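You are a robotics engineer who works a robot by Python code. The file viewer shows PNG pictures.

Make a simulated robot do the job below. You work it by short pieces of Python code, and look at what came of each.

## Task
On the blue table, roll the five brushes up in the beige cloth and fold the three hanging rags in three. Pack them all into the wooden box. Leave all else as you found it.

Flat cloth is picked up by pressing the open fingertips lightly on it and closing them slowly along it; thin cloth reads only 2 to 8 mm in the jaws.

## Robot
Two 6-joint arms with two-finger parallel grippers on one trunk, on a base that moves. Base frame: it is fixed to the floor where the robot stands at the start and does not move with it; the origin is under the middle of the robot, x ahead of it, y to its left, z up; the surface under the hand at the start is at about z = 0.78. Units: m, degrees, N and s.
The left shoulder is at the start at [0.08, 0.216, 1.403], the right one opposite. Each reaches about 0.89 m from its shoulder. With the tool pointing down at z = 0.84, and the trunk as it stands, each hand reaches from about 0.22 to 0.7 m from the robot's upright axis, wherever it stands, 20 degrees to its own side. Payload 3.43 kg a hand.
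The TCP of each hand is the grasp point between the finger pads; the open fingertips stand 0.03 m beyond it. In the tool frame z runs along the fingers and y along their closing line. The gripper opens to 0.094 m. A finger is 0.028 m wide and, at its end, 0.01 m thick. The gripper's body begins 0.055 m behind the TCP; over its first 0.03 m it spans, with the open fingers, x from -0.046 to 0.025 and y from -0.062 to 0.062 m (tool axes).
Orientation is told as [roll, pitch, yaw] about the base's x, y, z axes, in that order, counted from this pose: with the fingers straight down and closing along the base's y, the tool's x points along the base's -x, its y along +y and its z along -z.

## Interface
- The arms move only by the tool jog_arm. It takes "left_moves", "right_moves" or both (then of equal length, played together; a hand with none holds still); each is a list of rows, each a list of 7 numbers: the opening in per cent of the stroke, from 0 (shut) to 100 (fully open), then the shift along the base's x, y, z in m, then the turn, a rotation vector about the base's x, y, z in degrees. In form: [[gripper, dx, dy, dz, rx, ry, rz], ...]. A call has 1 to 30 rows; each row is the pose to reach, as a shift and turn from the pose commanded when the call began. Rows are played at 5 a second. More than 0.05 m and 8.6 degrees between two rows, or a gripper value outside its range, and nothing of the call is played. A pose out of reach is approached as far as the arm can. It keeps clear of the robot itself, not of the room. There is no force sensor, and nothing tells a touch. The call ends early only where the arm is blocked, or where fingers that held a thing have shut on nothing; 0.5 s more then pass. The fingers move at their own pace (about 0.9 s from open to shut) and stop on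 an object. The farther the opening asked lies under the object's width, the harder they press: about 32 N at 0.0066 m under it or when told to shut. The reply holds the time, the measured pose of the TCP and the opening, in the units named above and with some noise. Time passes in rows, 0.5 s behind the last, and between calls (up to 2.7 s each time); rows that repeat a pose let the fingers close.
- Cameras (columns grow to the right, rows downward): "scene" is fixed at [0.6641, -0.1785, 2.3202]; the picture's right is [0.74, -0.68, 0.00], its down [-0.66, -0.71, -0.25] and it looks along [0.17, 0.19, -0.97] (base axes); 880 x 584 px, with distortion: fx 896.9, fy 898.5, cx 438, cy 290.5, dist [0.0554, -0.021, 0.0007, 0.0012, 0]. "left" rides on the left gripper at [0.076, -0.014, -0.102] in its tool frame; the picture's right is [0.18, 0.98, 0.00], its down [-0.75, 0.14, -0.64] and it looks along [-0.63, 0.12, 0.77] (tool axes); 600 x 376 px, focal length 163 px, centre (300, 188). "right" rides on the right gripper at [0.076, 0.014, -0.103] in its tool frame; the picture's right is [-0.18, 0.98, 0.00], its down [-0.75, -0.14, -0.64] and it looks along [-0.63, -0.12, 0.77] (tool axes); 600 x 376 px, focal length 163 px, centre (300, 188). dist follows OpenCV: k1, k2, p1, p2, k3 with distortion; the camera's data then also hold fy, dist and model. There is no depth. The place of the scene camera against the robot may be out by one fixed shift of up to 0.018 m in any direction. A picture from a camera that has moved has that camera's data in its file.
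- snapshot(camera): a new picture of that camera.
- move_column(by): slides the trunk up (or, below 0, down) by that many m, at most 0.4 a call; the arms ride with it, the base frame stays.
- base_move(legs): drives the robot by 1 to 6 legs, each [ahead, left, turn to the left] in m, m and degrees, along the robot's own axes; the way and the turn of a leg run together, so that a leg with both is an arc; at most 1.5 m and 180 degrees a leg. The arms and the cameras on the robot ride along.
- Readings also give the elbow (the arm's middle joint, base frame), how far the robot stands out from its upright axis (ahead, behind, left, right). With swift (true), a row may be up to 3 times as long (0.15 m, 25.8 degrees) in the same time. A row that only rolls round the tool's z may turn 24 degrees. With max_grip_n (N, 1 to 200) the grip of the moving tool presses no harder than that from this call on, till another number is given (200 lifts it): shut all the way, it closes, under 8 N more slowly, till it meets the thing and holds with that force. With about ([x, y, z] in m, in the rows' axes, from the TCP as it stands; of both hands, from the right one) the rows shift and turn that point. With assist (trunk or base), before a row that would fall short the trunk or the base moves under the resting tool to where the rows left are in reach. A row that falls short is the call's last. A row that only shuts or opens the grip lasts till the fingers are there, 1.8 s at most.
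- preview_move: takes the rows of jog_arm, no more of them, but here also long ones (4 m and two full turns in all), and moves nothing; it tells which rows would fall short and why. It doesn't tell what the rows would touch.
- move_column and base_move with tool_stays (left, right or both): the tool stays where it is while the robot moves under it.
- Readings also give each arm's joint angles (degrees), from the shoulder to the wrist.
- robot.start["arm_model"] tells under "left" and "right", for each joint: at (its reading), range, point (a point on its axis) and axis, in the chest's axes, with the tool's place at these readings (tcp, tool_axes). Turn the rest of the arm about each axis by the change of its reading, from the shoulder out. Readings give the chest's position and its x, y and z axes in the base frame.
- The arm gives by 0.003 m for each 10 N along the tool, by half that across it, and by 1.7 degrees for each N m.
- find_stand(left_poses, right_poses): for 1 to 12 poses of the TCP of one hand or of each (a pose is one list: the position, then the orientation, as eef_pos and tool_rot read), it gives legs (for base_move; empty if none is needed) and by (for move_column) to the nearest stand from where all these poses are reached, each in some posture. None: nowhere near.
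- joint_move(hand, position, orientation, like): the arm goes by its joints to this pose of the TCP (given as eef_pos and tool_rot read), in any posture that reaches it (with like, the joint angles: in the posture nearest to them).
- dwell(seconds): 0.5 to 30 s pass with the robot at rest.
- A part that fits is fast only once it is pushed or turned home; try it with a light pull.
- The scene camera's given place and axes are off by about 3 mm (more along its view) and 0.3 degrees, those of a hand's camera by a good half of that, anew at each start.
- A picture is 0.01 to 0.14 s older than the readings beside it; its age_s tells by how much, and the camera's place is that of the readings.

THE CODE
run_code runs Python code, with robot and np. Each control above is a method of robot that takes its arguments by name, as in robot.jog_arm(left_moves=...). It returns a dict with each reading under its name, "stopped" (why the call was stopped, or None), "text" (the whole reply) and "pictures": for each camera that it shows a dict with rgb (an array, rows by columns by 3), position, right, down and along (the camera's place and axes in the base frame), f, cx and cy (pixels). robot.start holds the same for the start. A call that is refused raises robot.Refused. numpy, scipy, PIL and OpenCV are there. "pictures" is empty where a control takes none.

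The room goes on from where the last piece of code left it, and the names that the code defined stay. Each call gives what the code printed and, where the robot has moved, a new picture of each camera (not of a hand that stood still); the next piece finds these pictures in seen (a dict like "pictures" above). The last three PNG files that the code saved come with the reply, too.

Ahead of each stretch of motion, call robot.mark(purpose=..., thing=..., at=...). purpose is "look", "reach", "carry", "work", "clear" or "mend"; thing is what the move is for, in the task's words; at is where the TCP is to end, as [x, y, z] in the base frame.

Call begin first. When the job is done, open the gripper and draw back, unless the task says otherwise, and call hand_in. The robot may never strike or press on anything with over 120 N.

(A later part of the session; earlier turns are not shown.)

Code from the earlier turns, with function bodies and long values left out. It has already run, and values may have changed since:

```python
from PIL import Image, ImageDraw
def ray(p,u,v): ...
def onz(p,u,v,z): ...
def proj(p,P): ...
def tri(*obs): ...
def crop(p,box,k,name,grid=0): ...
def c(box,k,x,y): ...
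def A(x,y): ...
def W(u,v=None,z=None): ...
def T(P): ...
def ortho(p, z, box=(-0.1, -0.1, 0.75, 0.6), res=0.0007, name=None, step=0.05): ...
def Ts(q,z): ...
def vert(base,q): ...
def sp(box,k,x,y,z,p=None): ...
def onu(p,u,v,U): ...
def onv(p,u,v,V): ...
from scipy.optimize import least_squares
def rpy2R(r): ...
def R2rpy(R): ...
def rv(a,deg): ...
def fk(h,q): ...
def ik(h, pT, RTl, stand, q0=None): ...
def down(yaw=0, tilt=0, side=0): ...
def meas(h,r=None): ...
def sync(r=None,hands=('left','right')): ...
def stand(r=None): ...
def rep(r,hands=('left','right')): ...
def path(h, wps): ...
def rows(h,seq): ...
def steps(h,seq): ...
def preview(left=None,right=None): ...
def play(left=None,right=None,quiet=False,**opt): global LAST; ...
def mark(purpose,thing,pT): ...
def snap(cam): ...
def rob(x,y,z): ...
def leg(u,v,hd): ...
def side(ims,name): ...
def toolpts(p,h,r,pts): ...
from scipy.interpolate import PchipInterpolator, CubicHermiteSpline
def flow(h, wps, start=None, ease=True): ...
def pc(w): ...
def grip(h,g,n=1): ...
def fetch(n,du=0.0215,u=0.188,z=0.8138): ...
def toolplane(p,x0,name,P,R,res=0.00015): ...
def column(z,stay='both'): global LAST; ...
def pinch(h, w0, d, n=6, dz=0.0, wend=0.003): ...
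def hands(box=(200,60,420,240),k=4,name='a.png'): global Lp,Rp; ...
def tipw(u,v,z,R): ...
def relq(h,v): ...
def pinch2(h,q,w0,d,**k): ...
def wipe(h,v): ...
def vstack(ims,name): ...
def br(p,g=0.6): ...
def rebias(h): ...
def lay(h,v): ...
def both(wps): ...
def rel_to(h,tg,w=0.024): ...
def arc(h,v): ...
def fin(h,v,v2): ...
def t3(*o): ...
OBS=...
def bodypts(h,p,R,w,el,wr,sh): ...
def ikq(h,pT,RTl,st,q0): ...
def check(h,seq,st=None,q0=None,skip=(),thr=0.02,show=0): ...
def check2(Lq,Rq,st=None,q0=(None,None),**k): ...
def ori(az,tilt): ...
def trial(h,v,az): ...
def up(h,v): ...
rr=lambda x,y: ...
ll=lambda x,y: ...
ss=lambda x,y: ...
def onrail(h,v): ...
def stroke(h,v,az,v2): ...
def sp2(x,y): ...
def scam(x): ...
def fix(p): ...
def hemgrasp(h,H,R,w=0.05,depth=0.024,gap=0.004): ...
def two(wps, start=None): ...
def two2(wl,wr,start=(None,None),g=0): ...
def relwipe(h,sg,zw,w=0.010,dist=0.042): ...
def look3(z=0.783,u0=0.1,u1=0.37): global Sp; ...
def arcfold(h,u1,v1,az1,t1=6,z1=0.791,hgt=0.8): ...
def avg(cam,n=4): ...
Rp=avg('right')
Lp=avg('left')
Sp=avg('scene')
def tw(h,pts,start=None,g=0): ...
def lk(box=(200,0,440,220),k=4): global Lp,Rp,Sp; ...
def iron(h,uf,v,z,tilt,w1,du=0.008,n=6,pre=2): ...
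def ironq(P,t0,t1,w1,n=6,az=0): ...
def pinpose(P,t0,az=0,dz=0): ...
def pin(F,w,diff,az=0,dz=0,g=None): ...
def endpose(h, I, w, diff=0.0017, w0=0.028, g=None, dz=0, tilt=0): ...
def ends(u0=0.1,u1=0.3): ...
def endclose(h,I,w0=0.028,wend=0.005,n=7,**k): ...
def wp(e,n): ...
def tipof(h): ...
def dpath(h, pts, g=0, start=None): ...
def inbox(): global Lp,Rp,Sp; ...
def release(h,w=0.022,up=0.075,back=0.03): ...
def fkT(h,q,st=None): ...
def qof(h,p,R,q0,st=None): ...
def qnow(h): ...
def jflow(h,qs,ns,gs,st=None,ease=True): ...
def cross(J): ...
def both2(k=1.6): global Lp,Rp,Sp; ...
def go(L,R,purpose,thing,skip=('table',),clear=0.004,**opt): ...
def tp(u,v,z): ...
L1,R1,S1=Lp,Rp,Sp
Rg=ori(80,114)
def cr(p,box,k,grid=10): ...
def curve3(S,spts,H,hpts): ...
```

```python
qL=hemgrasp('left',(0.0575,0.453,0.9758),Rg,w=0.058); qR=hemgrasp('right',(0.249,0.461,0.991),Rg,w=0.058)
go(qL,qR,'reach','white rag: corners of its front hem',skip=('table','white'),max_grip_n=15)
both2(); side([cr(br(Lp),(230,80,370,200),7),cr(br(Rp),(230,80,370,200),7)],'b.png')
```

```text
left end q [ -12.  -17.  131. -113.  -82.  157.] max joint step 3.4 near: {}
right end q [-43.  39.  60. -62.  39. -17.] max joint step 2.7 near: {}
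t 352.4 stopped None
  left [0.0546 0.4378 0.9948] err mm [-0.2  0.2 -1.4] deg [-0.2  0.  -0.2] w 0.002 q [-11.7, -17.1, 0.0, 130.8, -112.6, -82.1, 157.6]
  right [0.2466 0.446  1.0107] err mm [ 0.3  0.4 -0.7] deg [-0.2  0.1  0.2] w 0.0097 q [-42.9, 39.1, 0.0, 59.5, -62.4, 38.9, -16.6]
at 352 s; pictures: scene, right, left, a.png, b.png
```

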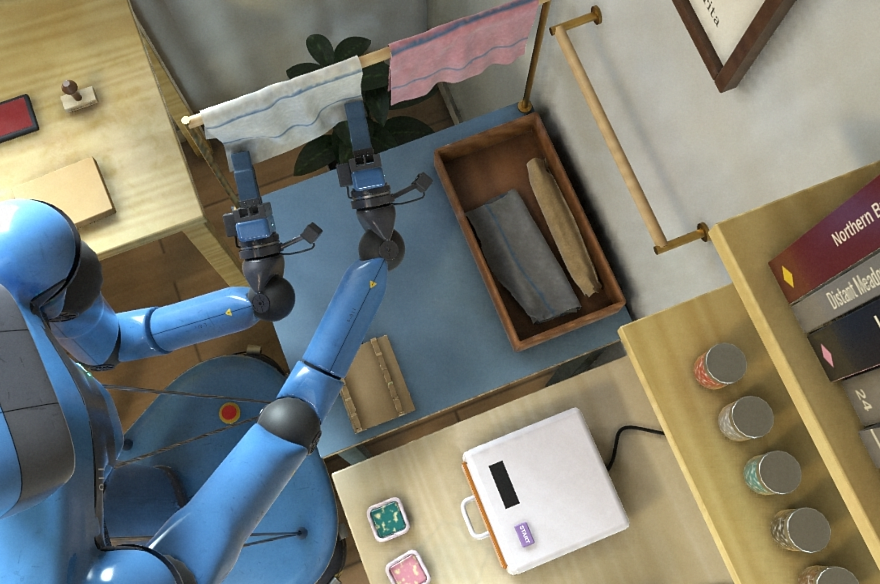

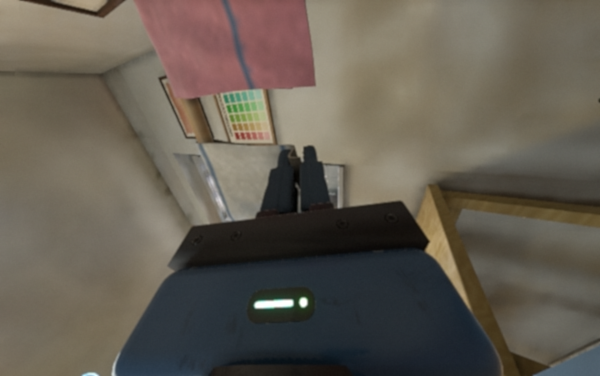

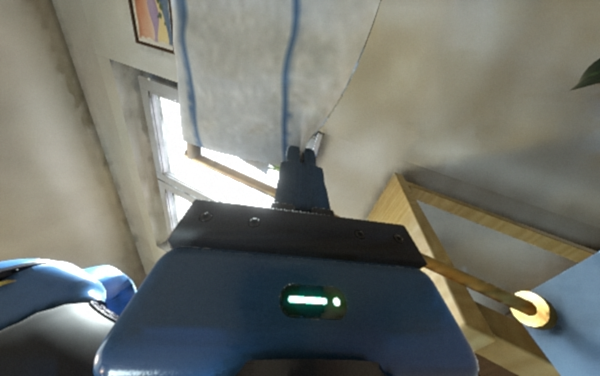

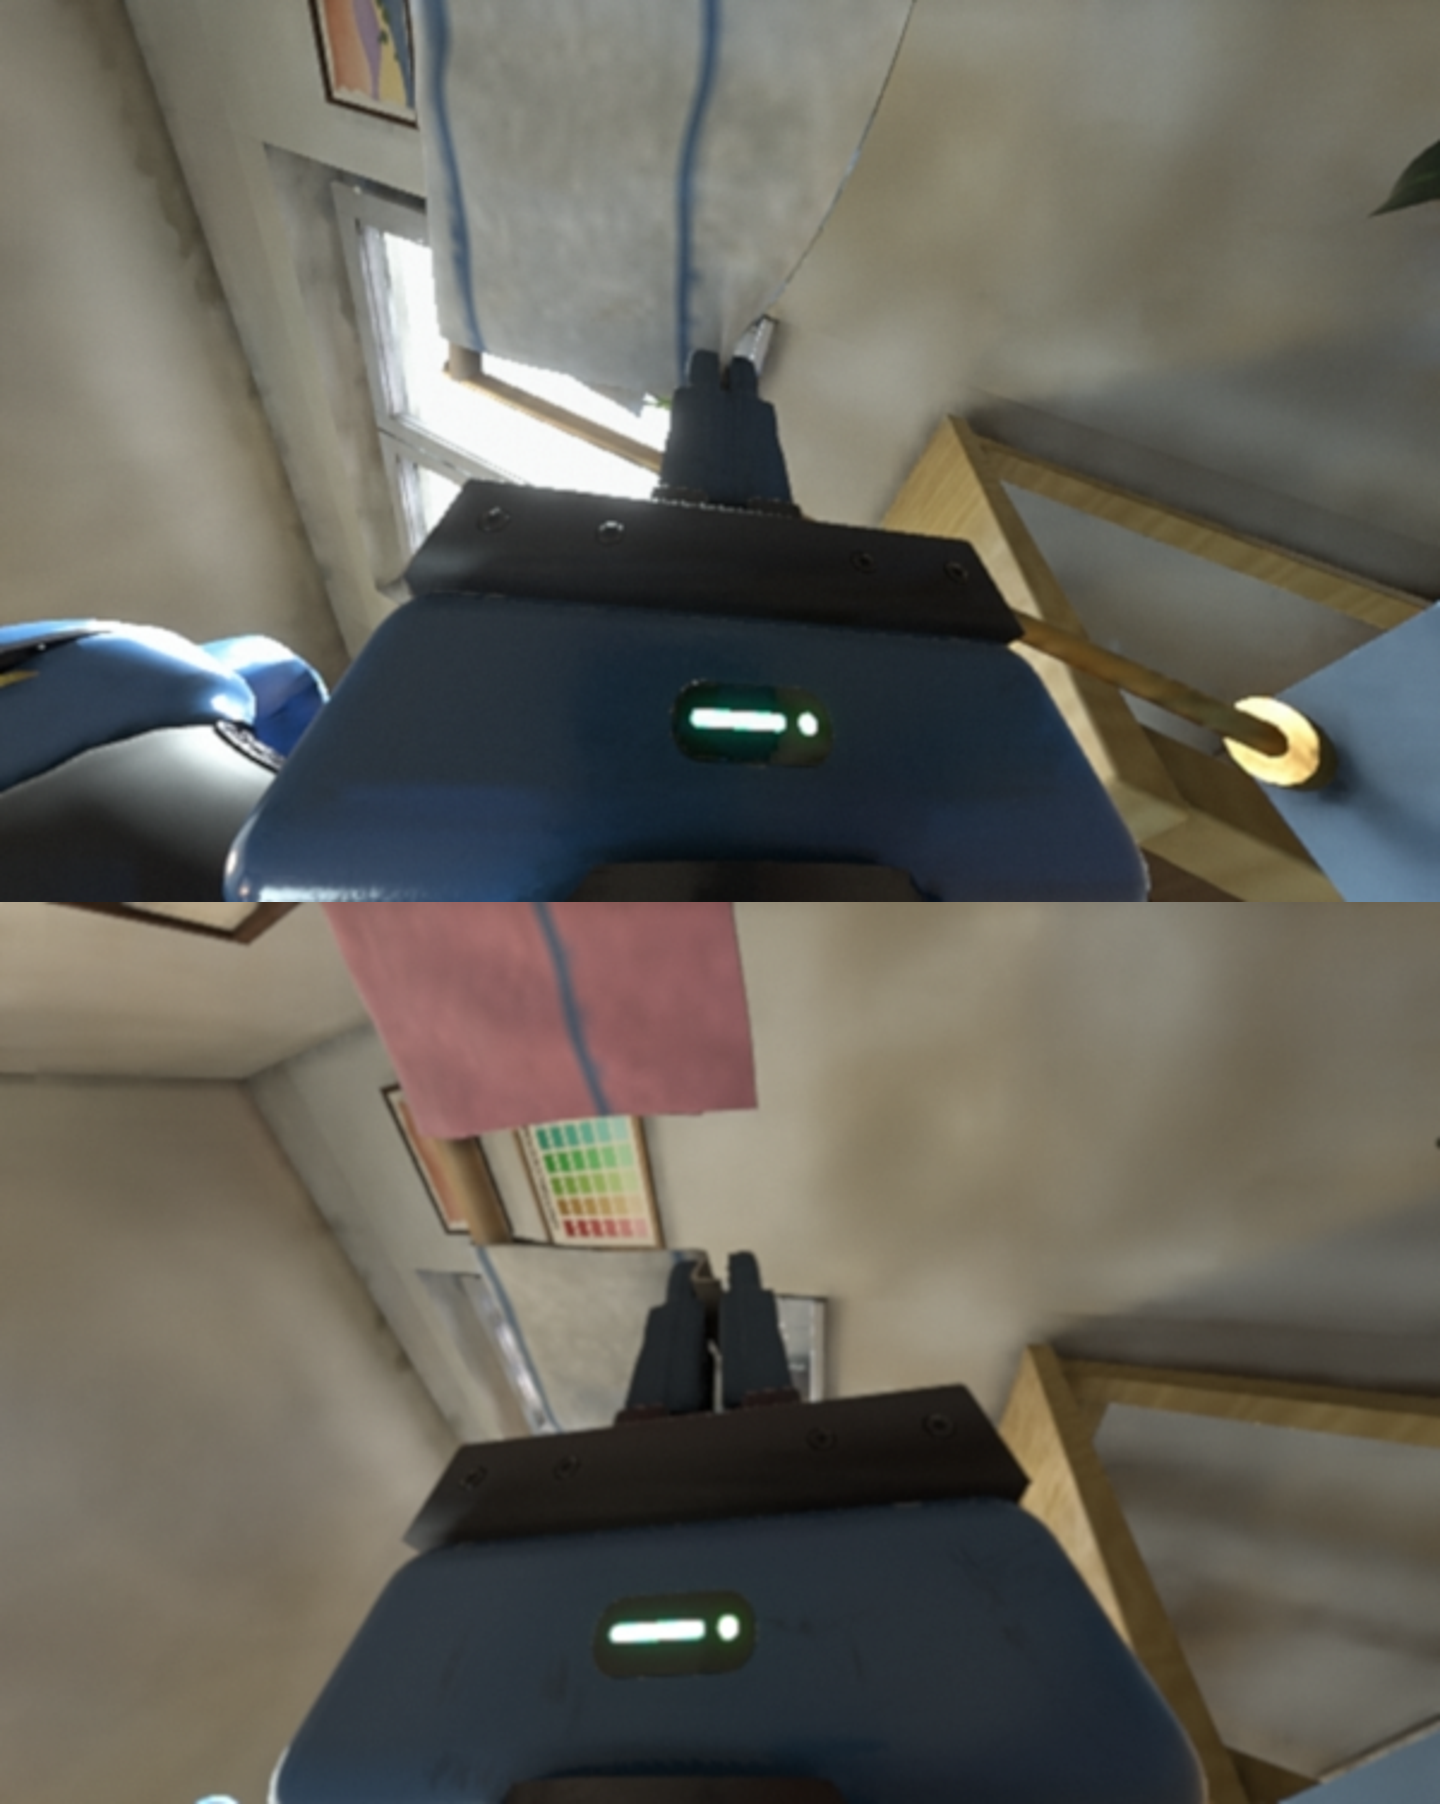

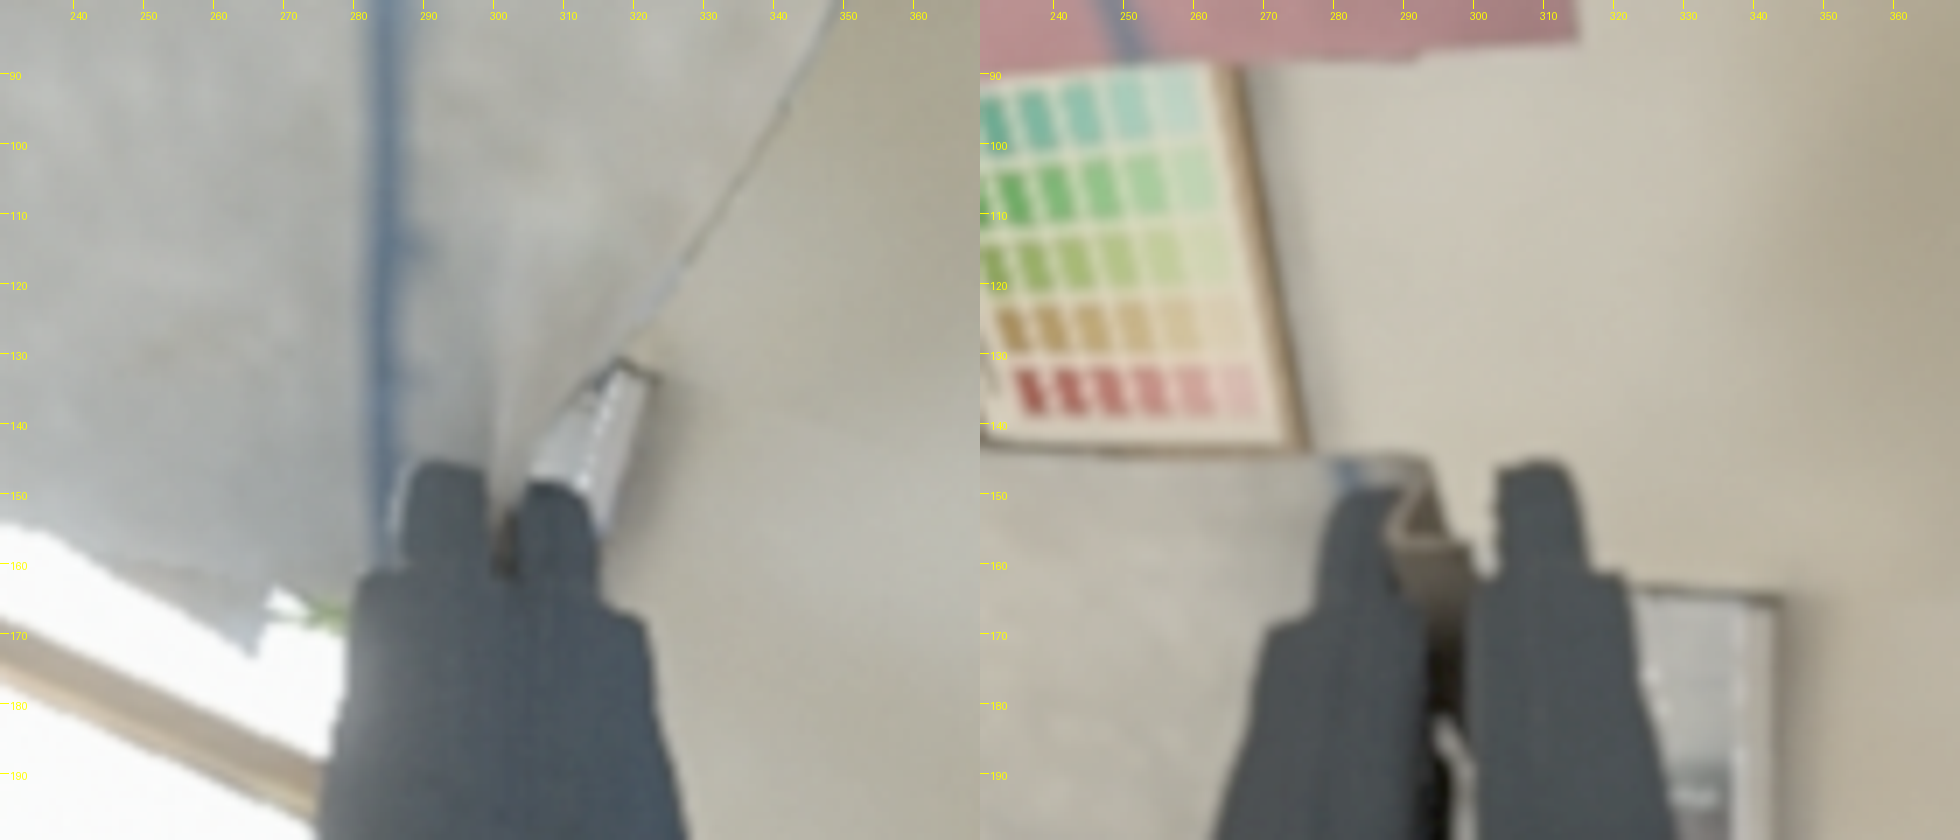

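```python
Rp=avg('right',4);Lp=avg('left',4)
side([cr(br(Lp),(260,120,340,200),12),cr(br(Rp),(260,120,340,200),12)],'b.png')
```

```text
at 352 s; pictures: b.png
```

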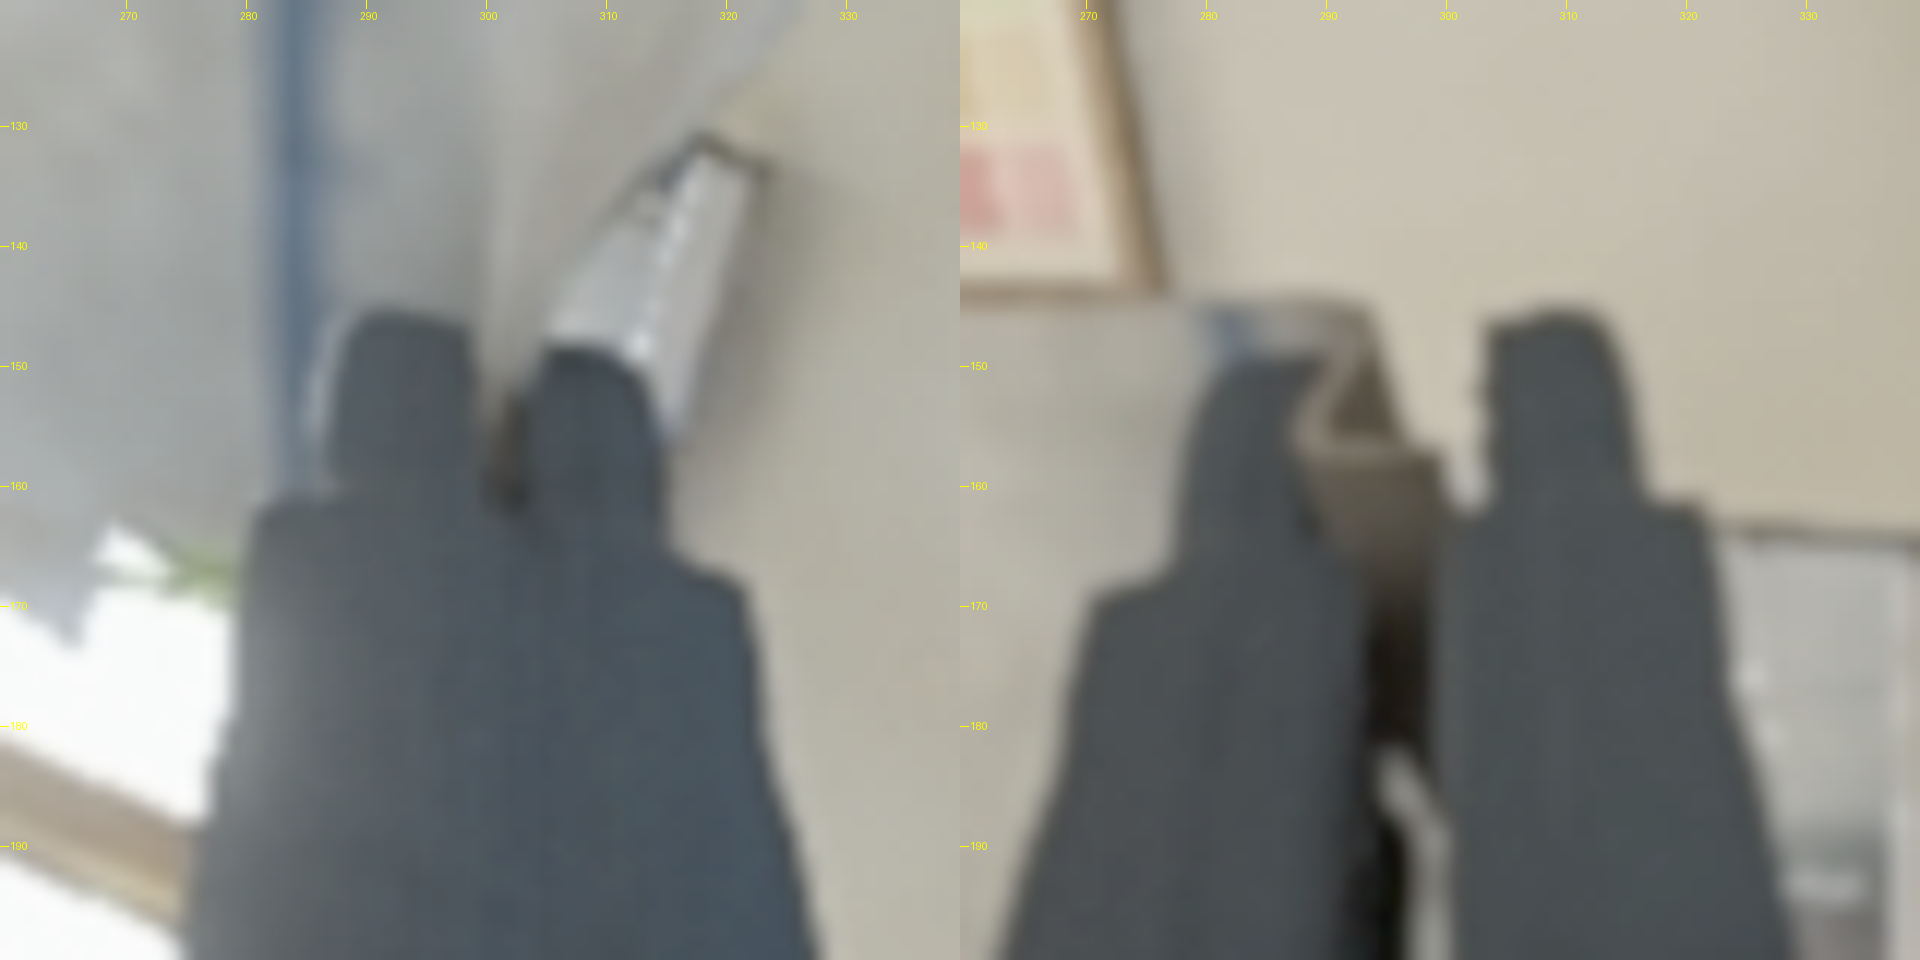

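```python
st=stand(); stH=(st[0],st[1],st[2],1.29)
def keyq(keys,qL,qR,st,half=0.0955):
    A=[];B=[]
    for (cu,cv,z,ah,aL,tL,aR,tR,seedR) in keys:
        e=np.array([-np.sin(np.radians(ah)),np.cos(np.radians(ah)),0])*half; cc=np.array([cu,cv,z])
        RL,RR=ori(aL,tL),ori(aR,tR)
        qL=qof('left',tipw(*(cc+e),RL),RL,qL,st); qR=qof('right',tipw(*(cc-e),RR),RR,qR if seedR is None else seedR,st)
        A.append(qL);B.append(qR); print(qL.round(0),qR.round(0))
    return A,B
keys=[(0.140,0.345,1.15,90,78,104,80,112,None),
      (0.175,0.24,1.20,72,60,90,66,118,None),
      (0.245,0.165,1.21,48,38,80,28,88,[-20,25,125,-20,-50,-80]),
      (0.295,0.22,1.18,20,16,70,8,70,None),
      (0.335,0.286,1.11,0,0,60,0,60,None)]
A_,B_=keyq(keys,qnow('left'),qnow('right'),stH)
```

```text
[ -41.   -6.  134. -120. -103.  135.] [-33.  23.  90. -82.  44.  11.]
[ -53.   11.  140. -111. -101.  117.] [-21.  15. 107. -84.  39.  18.]
[-47.  20. 142. -82. -98. 109.] [-21.  19. 132.   8. -63. -94.]
ik miss left [0.235 0.302 1.19 ] 0.0021 [-11.  19. 147. -26. -98.  96.]
[-11.  19. 147. -26. -98.  96.] [-36.  30. 123. -26. -85. -78.]
[ 13.  21. 130.  11. -92.  84.] [-43.  34. 105. -36. -88. -64.]
at 352 s; pictures: none, as the robot has not moved
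```

```python
qL=flow('left',[(tipw(0.052,0.405,1.018,ori(80,111)),ori(80,111),0,3),(tipw(0.050,0.352,1.045,ori(77,104)),ori(77,104),0,3)])
qR=flow('right',[(tipw(0.243,0.408,1.026,ori(80,114)),ori(80,114),0,3),(tipw(0.241,0.352,1.045,ori(78,113)),ori(78,113),0,3)])
go(qL,qR,'carry','white rag off the rail',skip=('table','white'))
LAST=robot.move_column(by=1.292-stand()[3]); sync(); rep(LAST); print(stand())
both2(1.0)
```

```text
left end q [ -39.   -5.  136. -118. -100.  134.] max joint step 5.7 near: {}
right end q [-34.  24.  89. -82.  41.  10.] max joint step 6.2 near: {}
t 354.2 stopped None
  left [0.0436 0.3241 1.0364] err mm [ 0.2  0.5 -1.3] deg [-0.   0.3  0. ] w 0.002 q [-39.5, -5.6, 0.0, 135.7, -118.1, -100.3, 133.8]
  right [0.2352 0.325  1.0328] err mm [-0.1  0.1 -0.5] deg [0.1 0.3 0. ] w 0.0097 q [-33.9, 23.9, 0.0, 89.7, -81.7, 40.4, 10.3]
t 356.3 stopped None
  left [0.0438 0.3239 1.1522] err mm [0. 0. 0.] deg [0. 0. 0.] w 0.002 q [-39.5, -5.6, 0.0, 135.7, -118.1, -100.3, 133.8]
  right [0.235  0.3252 1.1485] err mm [0. 0. 0.] deg [0. 0. 0.] w 0.0097 q [-34.0, 23.9, 0.0, 89.7, -81.7, 40.3, 10.3]
(np.float64(-0.28836926318608147), np.float64(0.0861488133958702), np.float64(-0.21307406165874454), np.float64(1.2914))
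at 357 s; pictures: scene, right, left, a.png
```

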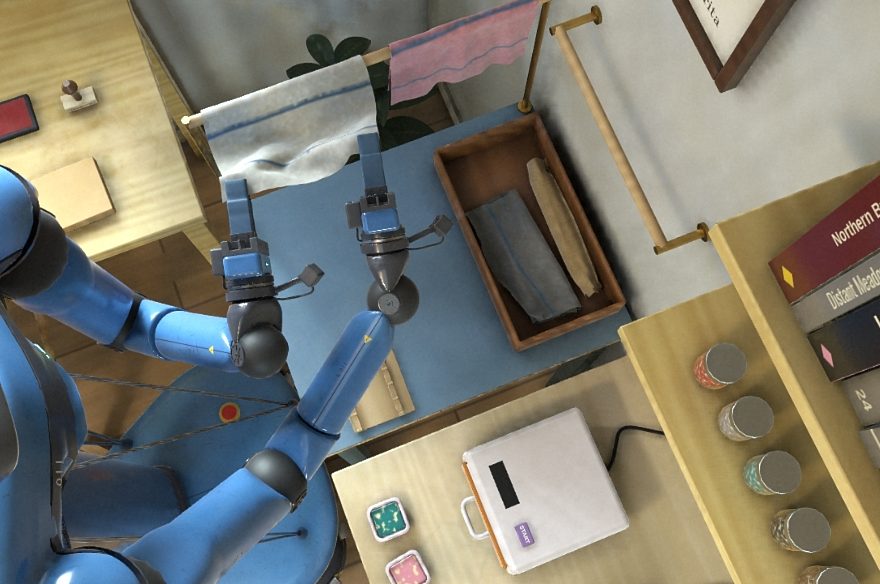

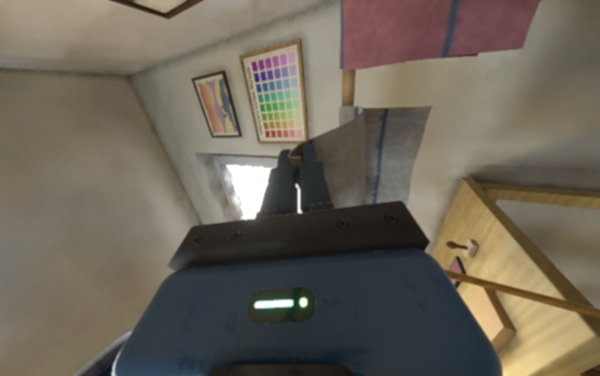

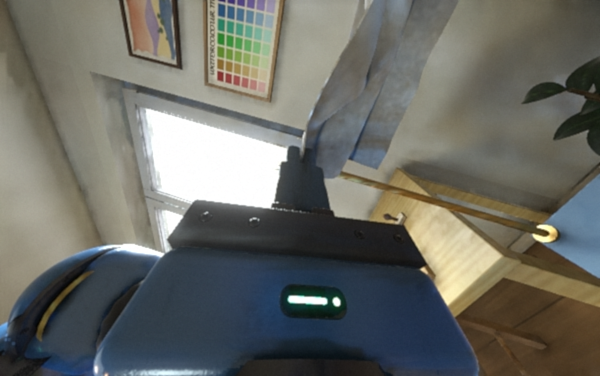

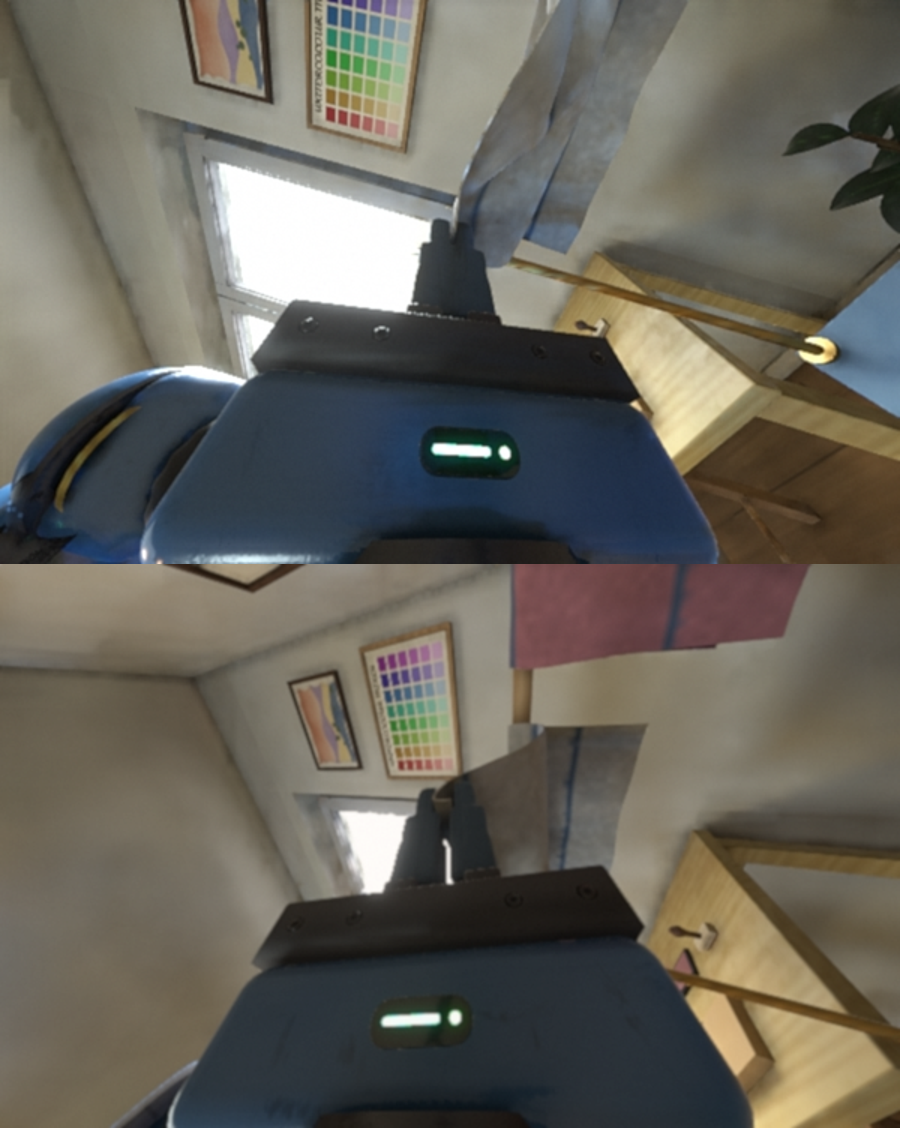

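```python
def tipq(h,tip,q,st):
    q=np.array(q,float)
    def f(x):
        p,R=fkT(h,np.r_[x,q[3:]],st); return p+0.03*R[:,2]-tip
    r=least_squares(f,q[:3],x_scale=50); return np.r_[r.x,q[3:]]
def turnpath(keys,ns,half0,st=None,half1=None):
    st=st or stand(); qL0,qR0=qnow('left'),qnow('right')
    tl,tr=tipof('left'),tipof('right'); d=tl-tr; half1=half1 or half0
    c0=np.r_[(tl+tr)/2,np.degrees(np.arctan2(-d[0],d[1])),np.linalg.norm(d[:2])/2,d[2]/2]
    A_,B_=keyq(keys,qL0,qR0,st,half0)
    C=np.array([c0]+[[k[0],k[1],k[2],k[3],half0 if i<len(keys)-1 else half1,0] for i,k in enumerate(keys)])
    ts=np.r_[0,np.cumsum(ns)].astype(float); X=np.c_[C,np.array([qL0]+A_),np.array([qR0]+B_)]
    D=PchipInterpolator(ts,X).derivative()(ts); D[0]*=0.5; D[-1]*=0.4
    Y=CubicHermiteSpline(ts,X,D)(np.arange(1,ts[-1]+1)); L=[];Rr=[];JL=[];JR=[]
    for y in Y:
        e=np.array([-np.sin(np.radians(y[3]))*y[4],np.cos(np.radians(y[3]))*y[4],y[5]])
        a=tipq('left',y[:3]+e,y[6:12],st); b=tipq('right',y[:3]-e,y[12:18],st)
        JL.append(a);JR.append(b); L.append((*fkT('left',a,st),0.)); Rr.append((*fkT('right',b,st),0.))
    return L,Rr,np.array(JL),np.array(JR)
keys=[(0.180,0.245,1.20,72,58,88,60,117,None),
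      (0.255,0.170,1.21,48,36,76,28,88,[-20,25,125,-20,-50,-80]),
      (0.315,0.225,1.18,20,15,66,9,70,None),
      (0.335,0.286,1.12,0,0,60,0,60,None)]
L,Rr,JL,JR=turnpath(keys,[6,11,6,5],0.0955,half1=0.099)
print(cross(JR)); print(JR[:,4].round(1)); print(JL[:,2].max())
check2(L,Rr,show=4,skip=('white',)); r=preview(L,Rr)
```

```text
[ -52.   11.  142. -108. -101.  116.] [-24.  14. 109. -92.  32.  21.]
[ -44.   22.  143.  -77. -101.  105.] [-21.  20. 130.   8. -62. -94.]
[  -8.   24.  143.  -22. -102.   95.] [-34.  32. 119. -24. -83. -78.]
[ 13.  22. 131.  12. -94.  84.] [-43.  35. 106. -36. -89. -64.]
[(10, 0.44)]
[ 40.1  39.2  37.8  36.1  34.1  31.9  28.3  22.2  14.1   4.6  -5.9 -16.9 -27.8 -38.3 -47.8 -55.7 -61.7 -66.4 -70.7 -74.6 -78.  -80.9 -83.  -84.8 -86.5 -87.8
 -88.8 -89.2]
146.0063620686199
    1 [ -42.   -4.  137. -117. -100.  131.] el [-0.2   0.29  0.93] wr [-0.01  0.12  1.12]
    5 [ -52.    9.  141. -110. -101.  118.] el [-0.15  0.23  0.94] wr [-0.03  0.08  1.2 ]
    9 [ -53.   15.  141. -101. -101.  112.] el [-0.13  0.2   0.95] wr [-0.03  0.07  1.23]
    13 [ -51.   19.  141.  -91. -101.  109.] el [-0.11  0.18  0.96] wr [-0.02  0.07  1.25]
    17 [ -44.   22.  143.  -77. -101.  105.] el [-0.09  0.18  0.97] wr [-0.    0.1   1.27]
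    21 [ -21.   23.  146.  -41. -102.   99.] el [-0.05  0.24  0.97] wr [0.05 0.2  1.28]
    25 [   3.   23.  139.   -6. -100.   90.] el [-0.03  0.31  0.97] wr [0.1  0.31 1.26]
    28 [ 14.  23. 131.  11. -94.  84.] el [-0.04  0.34  0.97] wr [0.13 0.38 1.24]
left end q [ 14.  23. 131.  11. -94.  84.] max joint step 10.8 near: {}
    1 [-32.  23.  93. -84.  40.  13.] el [-0.06 -0.04  0.97] wr [0.19 0.12 1.07]
    5 [-25.  15. 107. -91.  34.  20.] el [-0.09 -0.07  0.95] wr [0.17 0.05 1.09]
    9 [-26.  10. 111. -74.  14.  -0.] el [-0.12 -0.09  0.94] wr [0.14 0.04 1.07]
    13 [-31.  11. 124. -22. -28. -60.] el [-0.12 -0.08  0.94] wr [0.1  0.05 1.14]
    17 [-21.  20. 130.   8. -62. -94.] el [-0.06 -0.07  0.96] wr [ 0.12 -0.    1.22]
    21 [-29.  28. 124. -13. -78. -84.] el [-0.03 -0.03  0.99] wr [0.13 0.06 1.25]
    25 [-39.  33. 114. -30. -86. -72.] el [-0.03  0.01  1.01] wr [0.13 0.14 1.25]
    28 [-43.  35. 106. -36. -89. -64.] el [-0.04  0.03  1.01] wr [0.13 0.19 1.24]
right end q [-43.  35. 106. -36. -89. -64.] max joint step 15.8 near: {}
arms apart min 0.017 row 14
left 28 max step [0.026 4.978]
right 28 max step [0.028 7.496]
right hand would fall short: row 11, 12, 13, 14, 15, 16, 17, 18, 19, 20, 21, 22, 23, 24, 25, 26, 27, 28 (row 11: the arm can't take that pose from this posture; short by 0.007 m and 5.0 degrees; the last pose is in reach with the trunk moved by 0.15 m; with assist the robot looks for a place from which the rows are in reach)
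at 357 s; pictures: scene
```

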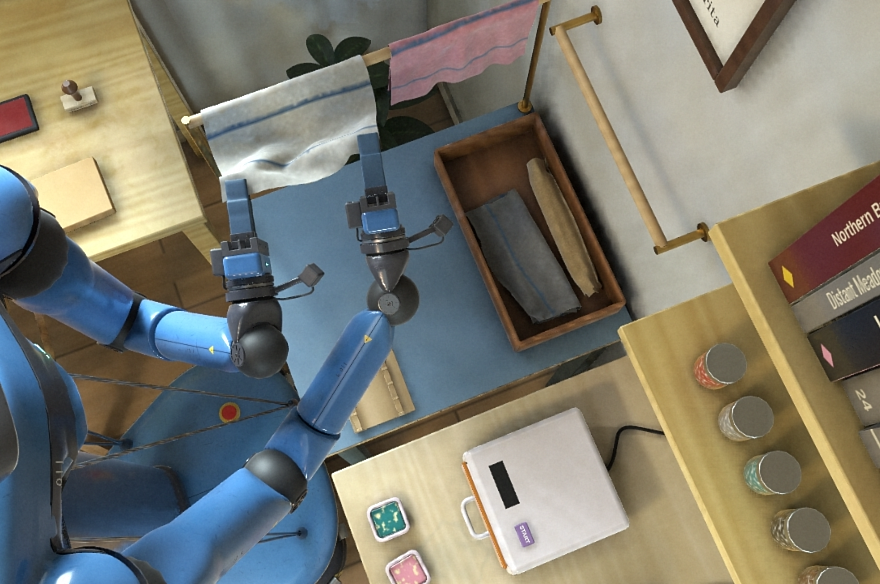

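```python
def azt(R): 
    z=R[:,2]; return round(float(np.degrees(np.arctan2(z[1],z[0])))),round(float(np.degrees(np.arccos(-z[2])))),round(float(np.degrees(np.arcsin(R[2,0]))))
def rightsweep(Rr,JR,rowsk,q4k,q5k,st=None):
    st=st or stand(); n=len(Rr); q0=qnow('right')
    ts=[0]+rowsk+[n]
    f4=PchipInterpolator(ts,[q0[3]]+q4k+[JR[-1,3]]); f5=PchipInterpolator(ts,[q0[4]]+q5k+[JR[-1,4]])
    out=[];J=[];q=q0
    for i in range(n):
        tip=Rr[i][0]+0.03*Rr[i][1][:,2]; a,b=float(f4(i+1)),float(f5(i+1))
        def f(x):
            p,R=fkT('right',[x[0],x[1],x[2],a,b,x[3]],st); return np.r_[p+0.03*R[:,2]-tip,0.1*R[2,0]]
        x=least_squares(f,q[[0,1,2,5]],x_scale=50).x; q=np.array([x[0],x[1],x[2],a,b,x[3]])
        J.append(q); out.append((*fkT('right',q,st),0.))
    return out,np.array(J)
keys=[(0.185,0.245,1.19,72,58,88,60,117,None),
      (0.265,0.175,1.195,48,36,76,28,88,[-20,25,125,-20,-50,-80]),
      (0.320,0.228,1.17,20,15,66,9,70,None),
      (0.335,0.286,1.12,0,0,60,0,60,None)]
L,R0_,JL,JR0=turnpath(keys,[7,9,7,6],0.0955,half1=0.099)
Rr,JR=rightsweep(R0_,JR0,[6,11,16,22],[-62,-48,-25,-25],[22,-14,-52,-79])
for i in range(0,len(L),2):
    d=(L[i][0]+0.03*L[i][1][:,2])-(Rr[i][0]+0.03*Rr[i][1][:,2])
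    print(i+1,'hem',round(np.degrees(np.arctan2(-d[0],d[1]))),'L',azt(L[i][1]),'R',azt(Rr[i][1]),JR[i].round(0))
print(cross(JR),JL[:,2].max())
check2(L,Rr,skip=('white',)); r=preview(L,Rr)
```

```text
[ -52.   10.  141. -106. -101.  118.] [-24.  14. 107. -88.  32.  17.]
[ -42.   20.  142.  -74. -100.  108.] [-21.  19. 127.   8. -58. -95.]
[  -8.   22.  143.  -21. -100.   96.] [-34.  31. 117. -24. -81. -77.]
[ 13.  22. 131.  12. -94.  84.] [-43.  35. 106. -36. -89. -64.]
1 hem 88 L (75, 102, 0) R (76, 115, 0) [-33.  23.  91. -78.  39.   7.]
3 hem 84 L (69, 97, 0) R (69, 120, 0) [-32.  19.  95. -71.  34.  -1.]
5 hem 78 L (63, 92, 1) R (59, 124, 0) [-30.  15. 101. -65.  26. -10.]
7 hem 72 L (58, 88, 0) R (47, 125, 0) [-30.  12. 106. -59.  17. -22.]
9 hem 67 L (54, 85, -1) R (34, 121, 0) [-32.  10. 111. -54.   2. -35.]
11 hem 62 L (49, 82, -1) R (22, 115, 0) [-34.  10. 116. -48. -14. -48.]
13 hem 57 L (43, 80, -1) R (15, 106, 0) [-34.  12. 120. -37. -30. -62.]
15 hem 51 L (38, 77, 0) R (13, 96, 0) [-32.  15. 124. -27. -46. -73.]
17 hem 45 L (33, 75, 0) R (11, 89, 0) [-32.  20. 124. -25. -58. -76.]
19 hem 36 L (27, 72, 1) R (9, 82, 0) [-32.  25. 122. -25. -68. -77.]
21 hem 28 L (21, 69, 1) R (8, 75, 0) [-34.  29. 120. -25. -76. -77.]
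23 hem 20 L (15, 66, 0) R (8, 70, 0) [-35.  31. 117. -25. -81. -76.]
25 hem 12 L (10, 63, -1) R (7, 66, 0) [-37.  33. 114. -28. -85. -74.]
27 hem 5 L (4, 61, -1) R (4, 62, 0) [-40.  34. 110. -32. -88. -69.]
29 hem 0 L (0, 60, 0) R (0, 60, 0) [-43.  35. 106. -36. -89. -64.]
[(9, 0.23)] 144.73259539332875
left end q [ 14.  23. 131.  12. -94.  84.] max joint step 8.6 near: {}
right end q [-43.  35. 106. -36. -89. -64.] max joint step 8.2 near: {}
arms apart min -0.004 row 18
left 29 max step [0.021 4.229]
right 29 max step [0.022 7.201]
every row is in reach
at 357 s; pictures: scene
```

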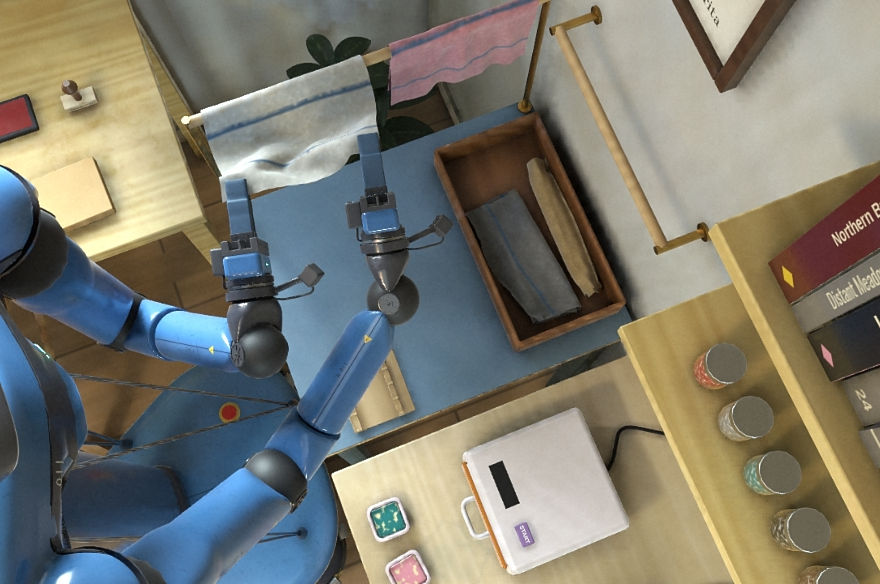

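```python
keys=[(0.185,0.245,1.19,72,54,88,60,117,None),
      (0.268,0.175,1.195,48,28,74,28,88,[-20,25,125,-20,-50,-80]),
      (0.322,0.228,1.17,20,10,64,9,70,None),
      (0.335,0.286,1.12,0,0,60,0,60,None)]
L,R0_,JL,JR0=turnpath(keys,[7,9,7,6],0.0955,half1=0.099)
for q5a in np.arange(22,32,1.):
    Rr,JR=rightsweep(R0_,JR0,[6,11,15,21],[-56,-32,-4,-10],[q5a,-10,-42,-73]); f=cross(JR)[0][1]
    if min(abs(f-.25),abs(f-.75))<0.05: break
for i in range(0,len(L),2):
    d=(L[i][0]+0.03*L[i][1][:,2])-(Rr[i][0]+0.03*Rr[i][1][:,2])
    print(i+1,'hem',round(np.degrees(np.arctan2(-d[0],d[1]))),'L',azt(L[i][1]),'R',azt(Rr[i][1]),JR[i].round(0))
print(cross(JR),JL[:,2].max())
check2(L,Rr,skip=('white',)); r=preview(L,Rr)
```

```text
[ -53.    8.  143. -104. -100.  118.] [-24.  14. 107. -88.  32.  17.]
[ -39.   19.  147.  -64. -100.  103.] [-21.  19. 126.   8. -58. -95.]
[  -4.   23.  143.  -13. -102.   93.] [-34.  31. 117. -24. -81. -77.]
[ 13.  22. 131.  12. -94.  84.] [-43.  35. 106. -36. -89. -64.]
1 hem 88 L (74, 103, 0) R (77, 115, 0) [-33.  23.  90. -78.  40.   6.]
3 hem 84 L (68, 98, 0) R (70, 121, 0) [-31.  19.  94. -69.  35.  -2.]
5 hem 78 L (60, 92, 0) R (60, 125, 0) [-30.  15.  99. -60.  29. -14.]
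7 hem 72 L (54, 88, 0) R (49, 127, 0) [-30.  12. 103. -52.  20. -28.]
9 hem 67 L (49, 84, -1) R (36, 123, 0) [-31.  10. 109. -42.   6. -45.]
11 hem 62 L (43, 81, -1) R (25, 116, 0) [-32.   9. 115. -32. -10. -61.]
13 hem 57 L (36, 77, 0) R (22, 106, 0) [-29.  11. 121. -15. -27. -78.]
15 hem 51 L (31, 75, 0) R (23, 97, 0) [-26.  15. 124.  -4. -42. -87.]
17 hem 45 L (25, 73, 0) R (21, 90, 0) [-25.  19. 125.  -5. -54. -87.]
19 hem 36 L (20, 70, 1) R (19, 82, 0) [-26.  23. 124.  -7. -65. -86.]
21 hem 28 L (15, 67, 0) R (18, 76, 0) [-28.  27. 122. -10. -73. -85.]
23 hem 20 L (10, 64, 0) R (16, 71, 0) [-31.  30. 119. -14. -79. -82.]
25 hem 12 L (6, 62, -1) R (12, 66, 0) [-35.  32. 116. -20. -84. -78.]
27 hem 5 L (2, 60, -1) R (7, 62, 0) [-39.  33. 111. -28. -88. -72.]
29 hem 0 L (0, 60, 0) R (0, 60, 0) [-43.  35. 106. -36. -89. -64.]
[(9, 0.73)] 147.81771158181894
  ! left row 18 err 0.0034 [ -31.   20.  147.  -51. -101.  101.]
  ! left row 19 err 0.0033 [ -25.   21.  147.  -43. -101.   99.]
left end q [ 14.  23. 131.  12. -94.  84.] max joint step 8.9 near: {}
right end q [-43.  35. 106. -36. -89. -64.] max joint step 9.3 near: {}
arms apart min 0.032 row 14
left 29 max step [0.021 4.736]
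right 29 max step [0.022 7.081]
left hand would fall short: row 17, 18, 19, 20 (row 17: joint 3 at its end (1 is at the shoulder); short by 0.007 m and 2.0 degrees; another posture of the arm reaches the last pose; with assist the robot looks for a place from which the rows are in reach)
at 357 s; pictures: scene
```

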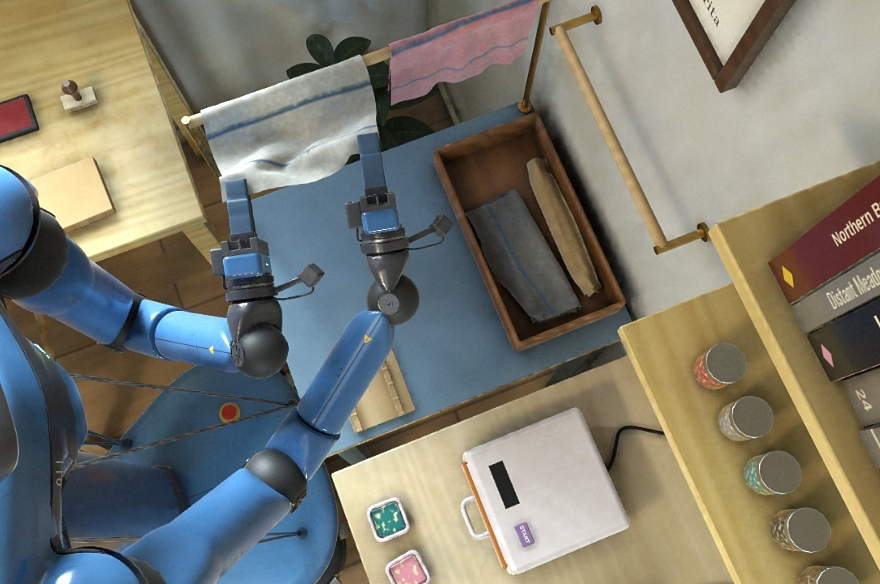

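```python
keys=[(0.187,0.245,1.19,72,55,88,60,117,None),
      (0.277,0.175,1.195,48,32,74,28,88,[-20,25,125,-20,-50,-80]),
      (0.326,0.228,1.172,20,12,64,9,70,None),
      (0.335,0.286,1.125,0,0,60,0,60,None)]
L,R0_,JL,JR0=turnpath(keys,[7,9,7,6],0.0955,half1=0.099)
for q5a in np.arange(22,32,1.):
    Rr,JR=rightsweep(R0_,JR0,[6,11,15,21],[-56,-32,-4,-10],[q5a,-10,-42,-73]); f=cross(JR)[0][1]
    if min(abs(f-.25),abs(f-.75))<0.05: break
print(cross(JR),JL[:,2].max())
check2(L,Rr,skip=('white',))
WHITE=OBS.pop('white')
go(L,Rr,'carry','white rag off the rail to the table',skip=())
both2(1.0)
```

```text
[ -52.    9.  142. -104. -100.  118.] [-23.  14. 107. -88.  32.  17.]
[ -39.   21.  143.  -68. -100.  106.] [-21.  20. 125.   9. -57. -95.]
[  -5.   24.  142.  -16. -102.   94.] [-34.  32. 116. -23. -81. -77.]
[ 13.  23. 131.  12. -95.  84.] [-43.  35. 106. -36. -90. -65.]
[(9, 0.73)] 144.80041219213865
left end q [ 14.  23. 131.  12. -95.  84.] max joint step 8.3 near: {}
right end q [-43.  35. 106. -36. -90. -65.] max joint step 9.3 near: {}
arms apart min 0.023 row 15
left end q [ 14.  23. 131.  12. -95.  84.] max joint step 8.3 near: {}
right end q [-43.  35. 106. -36. -90. -65.] max joint step 9.3 near: {}
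t 362.9 stopped None
  left [0.3085 0.3849 1.1404] err mm [-0.5  0.1  0.4] deg [-0.3 -0.   0.1] w 0.002 q [13.8, 23.2, 0.0, 131.0, 11.5, -94.8, 84.6]
  right [0.3089 0.1869 1.1402] err mm [-0.  -0.2  0.3] deg [-0.2  0.1  0.2] w 0.0097 q [-43.1, 35.2, 0.0, 106.5, -36.2, -90.0, -65.2]
at 364 s; pictures: scene, right, left, a.png
```

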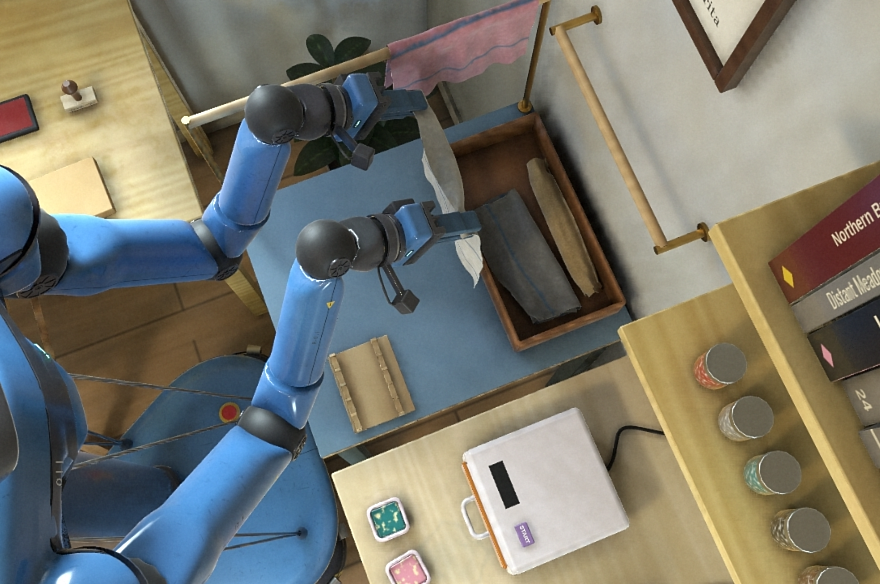

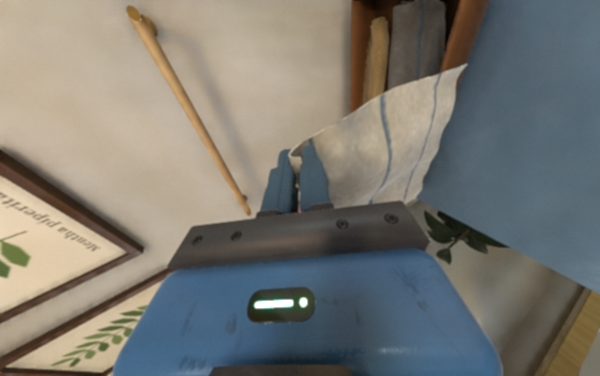

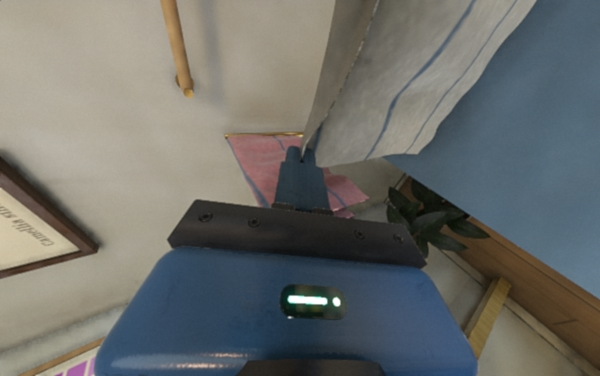

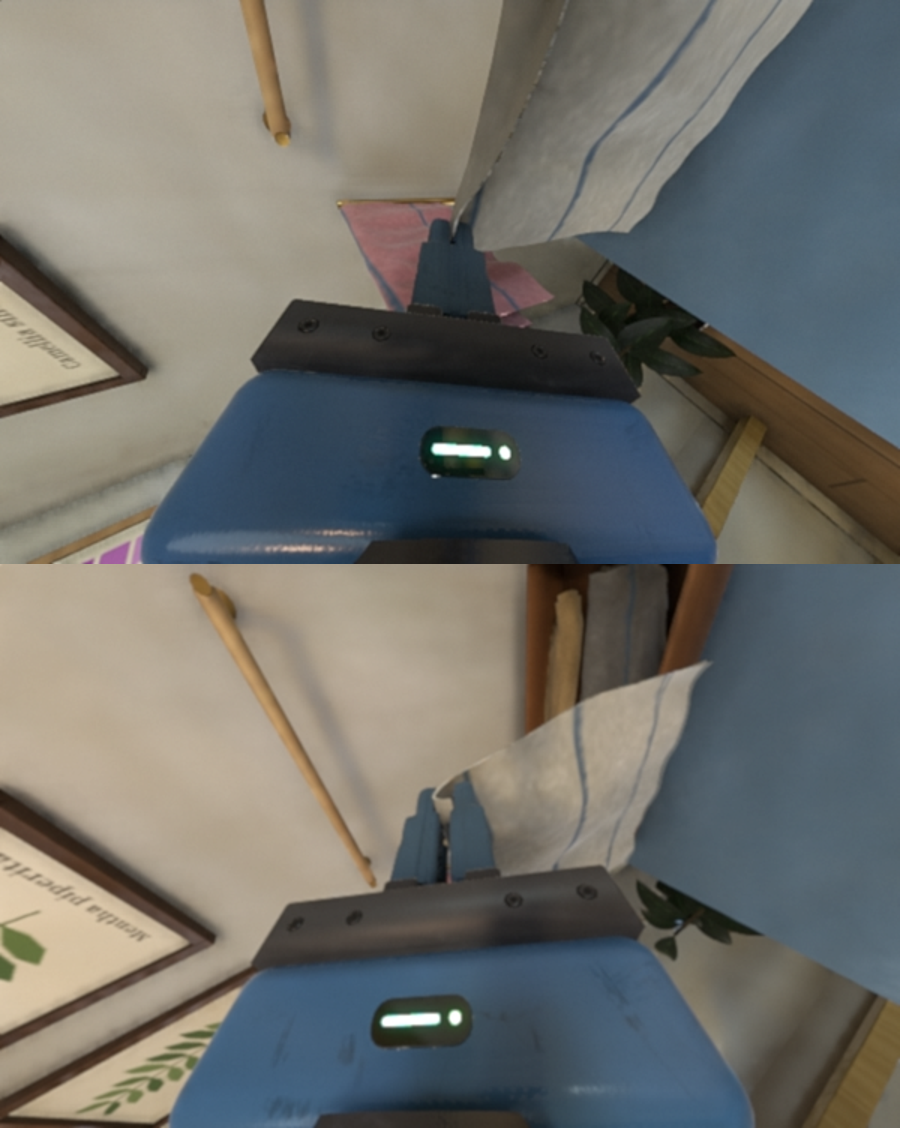

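```python
Rp=avg('right',2);Lp=avg('left',2);Sp=avg('scene',2)
side([cr(br(Rp),(270,40,500,230),5),cr(Sp,(410,200,510,300),8)],'a.png')
cr(br(Lp),(270,0,560,200),6).save('b.png')
```

```text
at 364 s; pictures: a.png, b.png
```

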